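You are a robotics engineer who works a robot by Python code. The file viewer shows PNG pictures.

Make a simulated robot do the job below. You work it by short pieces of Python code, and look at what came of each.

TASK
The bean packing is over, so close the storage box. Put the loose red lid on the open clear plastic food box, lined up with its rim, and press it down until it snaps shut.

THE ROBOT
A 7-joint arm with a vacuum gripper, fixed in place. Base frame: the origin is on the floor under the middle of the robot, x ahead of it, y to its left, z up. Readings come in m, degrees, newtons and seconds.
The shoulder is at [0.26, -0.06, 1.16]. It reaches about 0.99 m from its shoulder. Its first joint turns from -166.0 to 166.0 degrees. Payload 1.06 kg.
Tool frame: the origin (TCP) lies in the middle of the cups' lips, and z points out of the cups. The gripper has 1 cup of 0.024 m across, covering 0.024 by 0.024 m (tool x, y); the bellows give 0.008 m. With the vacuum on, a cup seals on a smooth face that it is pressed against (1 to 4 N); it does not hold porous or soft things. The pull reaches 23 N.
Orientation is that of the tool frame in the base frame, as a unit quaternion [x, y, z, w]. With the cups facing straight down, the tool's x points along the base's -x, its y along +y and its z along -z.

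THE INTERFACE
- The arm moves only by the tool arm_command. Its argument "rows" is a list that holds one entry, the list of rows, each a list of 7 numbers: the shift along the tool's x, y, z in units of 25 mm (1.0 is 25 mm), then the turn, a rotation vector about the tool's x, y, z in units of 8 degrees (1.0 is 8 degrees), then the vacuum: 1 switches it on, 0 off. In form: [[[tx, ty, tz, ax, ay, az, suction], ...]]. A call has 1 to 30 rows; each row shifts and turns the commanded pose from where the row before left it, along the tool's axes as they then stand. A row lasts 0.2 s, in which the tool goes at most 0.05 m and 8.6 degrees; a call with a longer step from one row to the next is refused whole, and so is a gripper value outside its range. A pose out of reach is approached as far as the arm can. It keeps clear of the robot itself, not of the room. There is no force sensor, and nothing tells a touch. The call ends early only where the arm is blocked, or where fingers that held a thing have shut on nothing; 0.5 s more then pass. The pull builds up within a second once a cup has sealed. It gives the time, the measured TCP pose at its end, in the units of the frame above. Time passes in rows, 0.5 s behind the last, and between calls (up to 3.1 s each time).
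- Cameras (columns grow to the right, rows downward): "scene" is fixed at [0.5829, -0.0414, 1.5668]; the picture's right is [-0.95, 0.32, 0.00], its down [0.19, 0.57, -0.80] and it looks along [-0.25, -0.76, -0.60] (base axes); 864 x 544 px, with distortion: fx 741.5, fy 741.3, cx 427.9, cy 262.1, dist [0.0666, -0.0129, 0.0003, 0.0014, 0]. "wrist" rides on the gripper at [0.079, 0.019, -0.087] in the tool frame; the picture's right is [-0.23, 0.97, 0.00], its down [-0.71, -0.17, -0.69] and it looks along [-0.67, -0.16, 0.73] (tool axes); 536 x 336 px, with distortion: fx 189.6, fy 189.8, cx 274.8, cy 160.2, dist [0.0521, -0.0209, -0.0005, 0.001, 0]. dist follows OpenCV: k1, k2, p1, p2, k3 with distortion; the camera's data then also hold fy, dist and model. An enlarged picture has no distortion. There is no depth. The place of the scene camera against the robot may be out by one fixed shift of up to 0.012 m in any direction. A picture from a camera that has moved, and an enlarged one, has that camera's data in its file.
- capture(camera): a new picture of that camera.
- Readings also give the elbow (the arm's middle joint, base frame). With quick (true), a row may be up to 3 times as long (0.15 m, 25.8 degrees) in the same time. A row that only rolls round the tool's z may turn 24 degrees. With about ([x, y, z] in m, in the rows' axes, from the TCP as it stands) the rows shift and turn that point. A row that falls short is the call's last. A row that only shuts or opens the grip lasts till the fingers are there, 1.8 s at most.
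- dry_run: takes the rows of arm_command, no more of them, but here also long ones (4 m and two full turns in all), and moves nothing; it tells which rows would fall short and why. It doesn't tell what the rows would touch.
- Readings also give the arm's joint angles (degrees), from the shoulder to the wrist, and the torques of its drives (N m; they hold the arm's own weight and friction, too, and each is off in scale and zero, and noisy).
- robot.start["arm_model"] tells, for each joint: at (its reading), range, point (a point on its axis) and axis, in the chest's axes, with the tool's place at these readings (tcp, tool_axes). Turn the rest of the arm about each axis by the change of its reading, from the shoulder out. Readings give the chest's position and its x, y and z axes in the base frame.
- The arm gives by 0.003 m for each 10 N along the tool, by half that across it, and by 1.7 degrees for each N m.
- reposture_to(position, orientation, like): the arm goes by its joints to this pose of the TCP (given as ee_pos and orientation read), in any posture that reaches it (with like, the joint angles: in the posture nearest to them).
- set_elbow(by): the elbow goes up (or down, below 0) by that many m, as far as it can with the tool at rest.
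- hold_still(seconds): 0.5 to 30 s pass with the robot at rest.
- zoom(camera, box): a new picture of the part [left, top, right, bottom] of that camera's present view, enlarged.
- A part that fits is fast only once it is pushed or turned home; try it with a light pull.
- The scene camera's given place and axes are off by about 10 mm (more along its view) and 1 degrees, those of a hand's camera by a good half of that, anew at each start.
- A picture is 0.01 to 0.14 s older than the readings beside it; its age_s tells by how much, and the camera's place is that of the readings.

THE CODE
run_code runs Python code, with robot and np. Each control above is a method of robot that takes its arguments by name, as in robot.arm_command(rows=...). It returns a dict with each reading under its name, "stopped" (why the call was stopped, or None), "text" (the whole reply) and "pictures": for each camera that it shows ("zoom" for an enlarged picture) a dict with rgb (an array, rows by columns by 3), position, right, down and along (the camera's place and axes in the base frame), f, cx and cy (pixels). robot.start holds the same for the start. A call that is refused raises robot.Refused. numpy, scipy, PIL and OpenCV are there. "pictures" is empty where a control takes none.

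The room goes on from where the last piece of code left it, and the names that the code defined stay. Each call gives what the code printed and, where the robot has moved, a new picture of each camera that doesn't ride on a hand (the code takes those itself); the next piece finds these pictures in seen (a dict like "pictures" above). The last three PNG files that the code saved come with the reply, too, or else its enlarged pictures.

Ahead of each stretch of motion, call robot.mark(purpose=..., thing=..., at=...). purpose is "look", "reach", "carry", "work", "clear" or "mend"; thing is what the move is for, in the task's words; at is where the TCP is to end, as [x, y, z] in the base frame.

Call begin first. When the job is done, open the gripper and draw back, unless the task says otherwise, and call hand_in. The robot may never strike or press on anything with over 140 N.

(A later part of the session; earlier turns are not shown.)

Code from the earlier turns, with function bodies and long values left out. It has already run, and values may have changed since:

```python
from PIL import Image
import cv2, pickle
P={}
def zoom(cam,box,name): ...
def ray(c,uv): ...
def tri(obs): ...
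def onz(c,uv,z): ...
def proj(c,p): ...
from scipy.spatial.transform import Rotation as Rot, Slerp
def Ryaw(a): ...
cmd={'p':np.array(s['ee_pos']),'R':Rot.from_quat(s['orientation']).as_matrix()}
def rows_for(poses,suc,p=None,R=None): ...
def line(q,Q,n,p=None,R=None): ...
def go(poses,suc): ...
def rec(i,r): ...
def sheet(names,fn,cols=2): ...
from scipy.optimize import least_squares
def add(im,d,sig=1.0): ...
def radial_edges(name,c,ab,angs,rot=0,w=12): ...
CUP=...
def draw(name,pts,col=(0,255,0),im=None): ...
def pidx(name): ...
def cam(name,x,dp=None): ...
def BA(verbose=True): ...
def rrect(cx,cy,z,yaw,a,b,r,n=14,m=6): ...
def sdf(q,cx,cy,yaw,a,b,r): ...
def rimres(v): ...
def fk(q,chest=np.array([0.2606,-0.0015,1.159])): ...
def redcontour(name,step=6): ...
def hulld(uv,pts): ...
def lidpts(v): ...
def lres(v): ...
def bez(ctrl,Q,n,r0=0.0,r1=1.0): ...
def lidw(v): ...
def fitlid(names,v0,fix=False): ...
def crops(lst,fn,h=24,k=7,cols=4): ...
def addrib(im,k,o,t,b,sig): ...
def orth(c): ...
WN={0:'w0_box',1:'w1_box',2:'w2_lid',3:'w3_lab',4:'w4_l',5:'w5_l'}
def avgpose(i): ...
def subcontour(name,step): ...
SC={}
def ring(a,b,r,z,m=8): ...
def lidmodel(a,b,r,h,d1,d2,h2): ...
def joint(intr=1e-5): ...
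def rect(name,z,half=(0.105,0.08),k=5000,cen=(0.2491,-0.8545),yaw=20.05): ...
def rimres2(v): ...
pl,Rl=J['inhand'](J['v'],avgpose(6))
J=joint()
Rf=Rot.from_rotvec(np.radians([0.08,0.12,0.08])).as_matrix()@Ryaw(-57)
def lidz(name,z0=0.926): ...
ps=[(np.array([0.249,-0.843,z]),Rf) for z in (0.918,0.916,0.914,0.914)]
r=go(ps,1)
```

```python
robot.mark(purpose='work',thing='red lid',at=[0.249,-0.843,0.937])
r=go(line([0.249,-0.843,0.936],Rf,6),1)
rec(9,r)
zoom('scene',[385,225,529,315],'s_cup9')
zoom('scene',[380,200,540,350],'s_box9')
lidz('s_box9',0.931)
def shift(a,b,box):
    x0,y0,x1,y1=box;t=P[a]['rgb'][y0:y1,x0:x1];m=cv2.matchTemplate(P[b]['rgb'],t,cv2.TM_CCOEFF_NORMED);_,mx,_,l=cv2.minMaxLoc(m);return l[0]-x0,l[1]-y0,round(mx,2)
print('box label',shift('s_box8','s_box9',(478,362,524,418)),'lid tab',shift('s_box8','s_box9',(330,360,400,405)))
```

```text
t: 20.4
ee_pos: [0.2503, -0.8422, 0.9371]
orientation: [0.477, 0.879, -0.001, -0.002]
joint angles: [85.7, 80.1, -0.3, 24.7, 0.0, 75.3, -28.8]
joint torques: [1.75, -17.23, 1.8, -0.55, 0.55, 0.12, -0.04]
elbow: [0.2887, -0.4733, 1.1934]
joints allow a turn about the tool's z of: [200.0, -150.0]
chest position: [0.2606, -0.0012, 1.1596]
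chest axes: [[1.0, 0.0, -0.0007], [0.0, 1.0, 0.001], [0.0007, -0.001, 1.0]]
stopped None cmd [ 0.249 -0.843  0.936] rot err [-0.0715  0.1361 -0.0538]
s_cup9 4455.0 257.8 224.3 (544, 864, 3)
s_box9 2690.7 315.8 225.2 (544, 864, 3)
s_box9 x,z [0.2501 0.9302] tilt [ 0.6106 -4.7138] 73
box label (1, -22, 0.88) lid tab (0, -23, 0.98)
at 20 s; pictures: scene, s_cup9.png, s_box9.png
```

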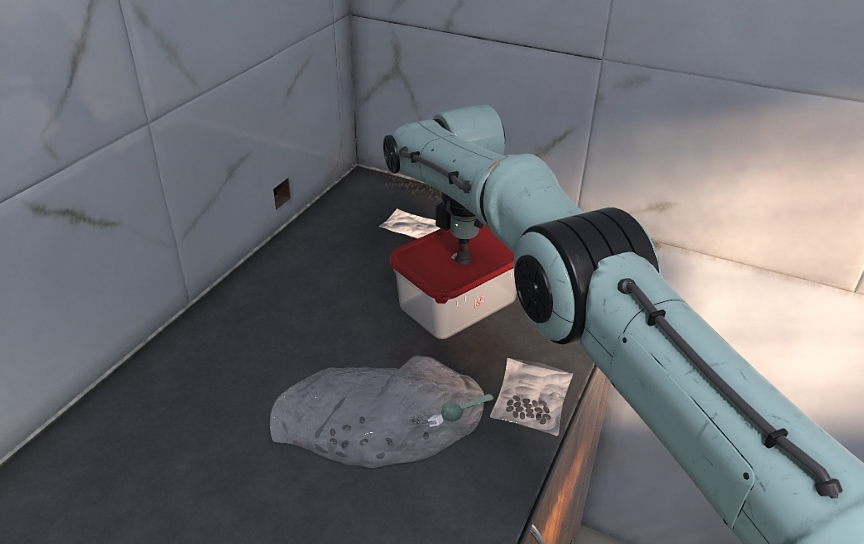

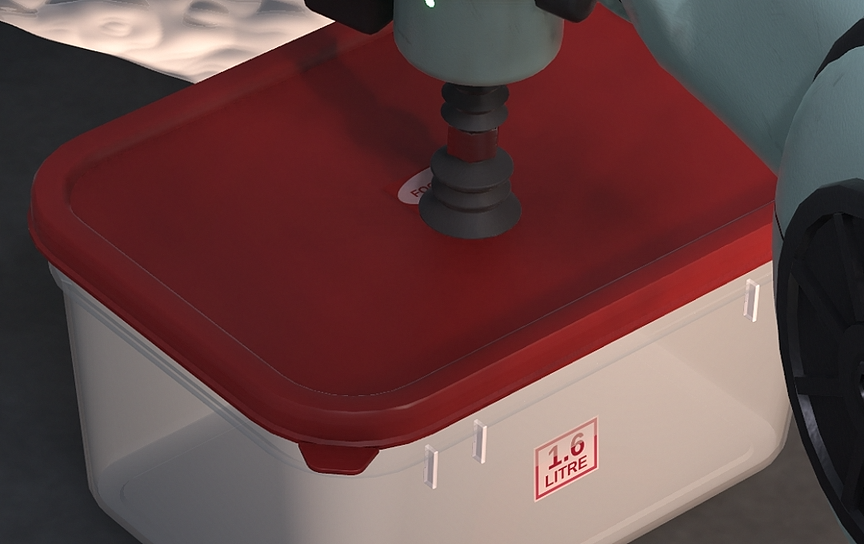

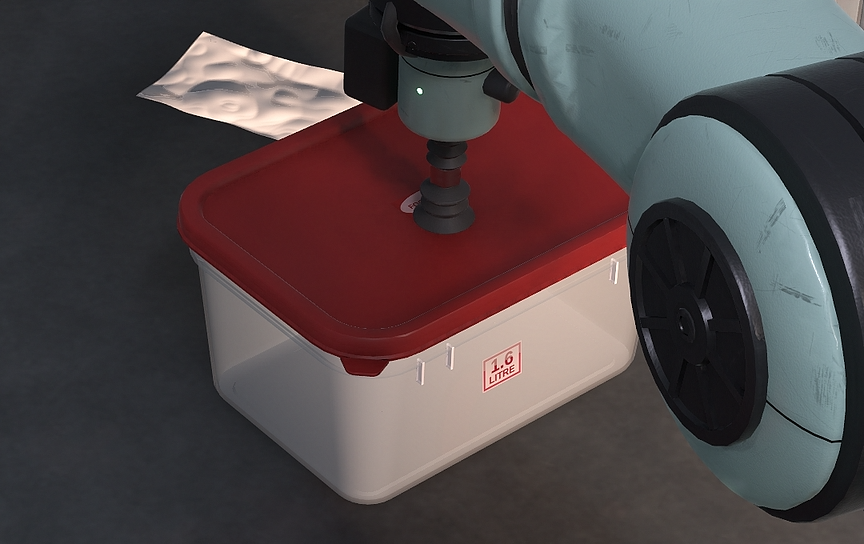

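```python
robot.mark(purpose='work',thing='red lid on the food box',at=[0.249,-0.843,0.926])
r=go(line([0.249,-0.843,0.9235],Rf,4),1)
zoom('scene',[380,200,540,350],'s_box10')
sh=shift('s_box8','s_box10',(478,362,524,418));print('box label',sh)
if abs(sh[1])<=2:
    robot.mark(purpose='clear',thing='red lid',at=[0.235,-0.76,1.06])
    ps=[(cmd['p'].copy(),Rf)]*3+bez([[0.249,-0.843,0.99],[0.247,-0.83,1.02],[0.235,-0.76,1.06]],Rf,9)
    r=go(ps,0)
    rec(11,r)
    w=robot.capture(camera='wrist')['pictures']['wrist'];P['w11']=w
    Image.fromarray(w['rgb']).save('w11.png')
    zoom('scene',[380,200,540,350],'s_box11')
    print('box label',shift('s_box8','s_box11',(478,362,524,418)),'lid tab',shift('s_box8','s_box11',(330,360,400,405)))
    lidz('s_box11')
```

```text
t: 21.5
ee_pos: [0.2512, -0.8418, 0.9272]
orientation: [0.477, 0.879, -0.001, -0.002]
joint angles: [85.7, 80.8, -0.3, 24.8, 0.1, 74.3, -28.8]
joint torques: [1.44, -13.81, 1.82, 1.92, 0.94, 0.28, -0.11]
elbow: [0.2888, -0.4727, 1.1887]
joints allow a turn about the tool's z of: [200.0, -150.0]
chest position: [0.2605, -0.001, 1.1597]
chest axes: [[1.0, 0.0, -0.0006], [0.0, 1.0, 0.0008], [0.0006, -0.0008, 1.0]]
stopped None cmd [ 0.249  -0.843   0.9235] rot err [-0.0715  0.1361 -0.0538]
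s_box10 2690.7 315.8 225.2 (544, 864, 3)
box label (-1, 0, 0.97)
t: 24.8
ee_pos: [0.235, -0.7582, 1.0615]
orientation: [0.477, 0.879, -0.001, -0.002]
joint angles: [83.0, 52.1, -6.9, 63.6, 5.7, 64.5, -32.8]
joint torques: [1.14, -29.1, -0.82, -8.02, -0.68, 0.01, -0.05]
elbow: [0.3004, -0.4076, 1.3816]
joints allow a turn about the tool's z of: [220.0, -170.0]
chest position: [0.2613, -0.0021, 1.159]
chest axes: [[1.0, 0.0, -0.0007], [0.0, 1.0, 0.0016], [0.0007, -0.0016, 1.0]]
stopped None cmd [ 0.235 -0.76   1.06 ] rot err [-0.0715  0.1361 -0.0538]
s_box11 2690.7 315.8 225.2 (544, 864, 3)
box label (-1, -1, 0.87) lid tab (-2, -1, 0.97)
s_box11 x,z [0.2497 0.9269] tilt [0.1213 0.0049] 259
at 25 s; pictures: scene, s_box10.png, w11.png, s_box11.png
```

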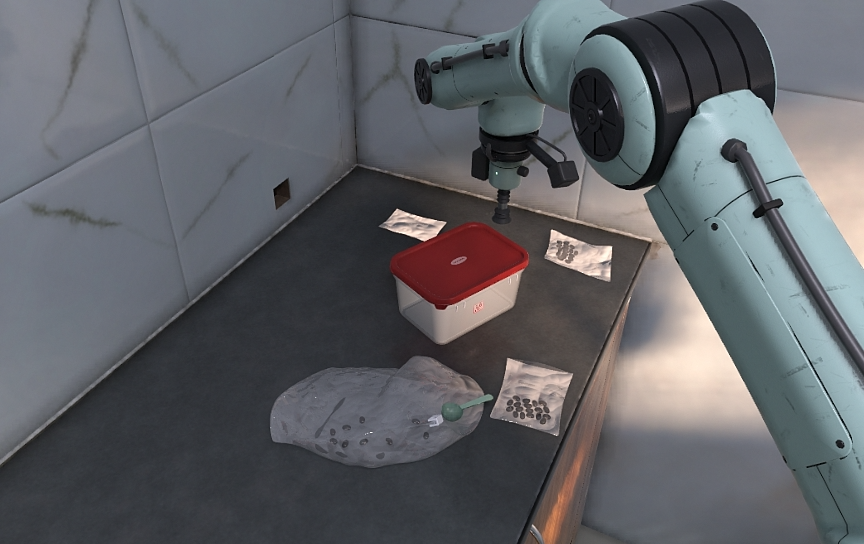

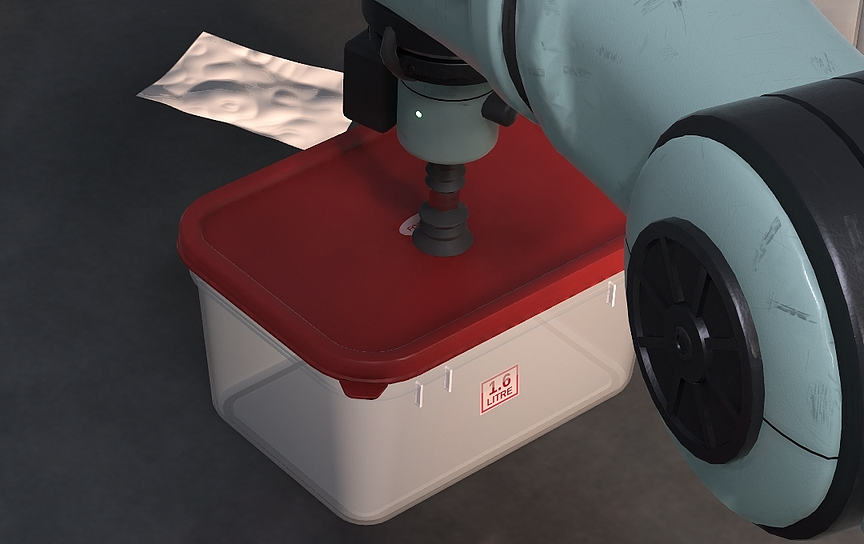

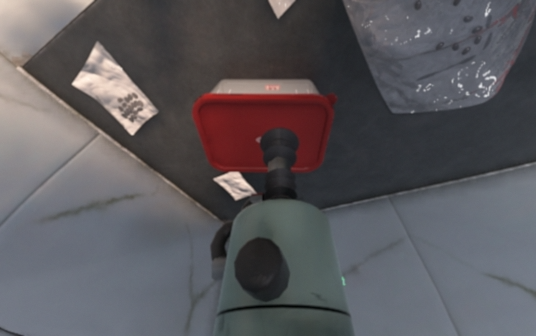

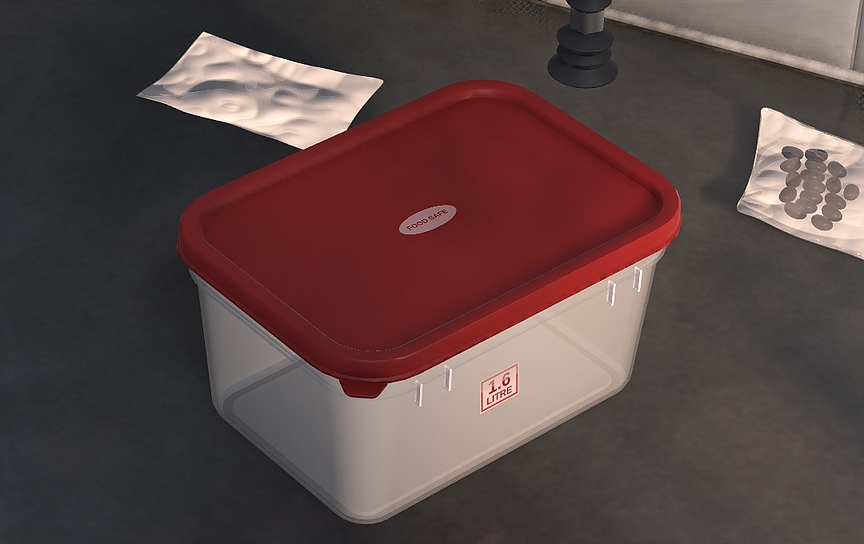

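Request:
hand_in()

```text
Handed in.
```

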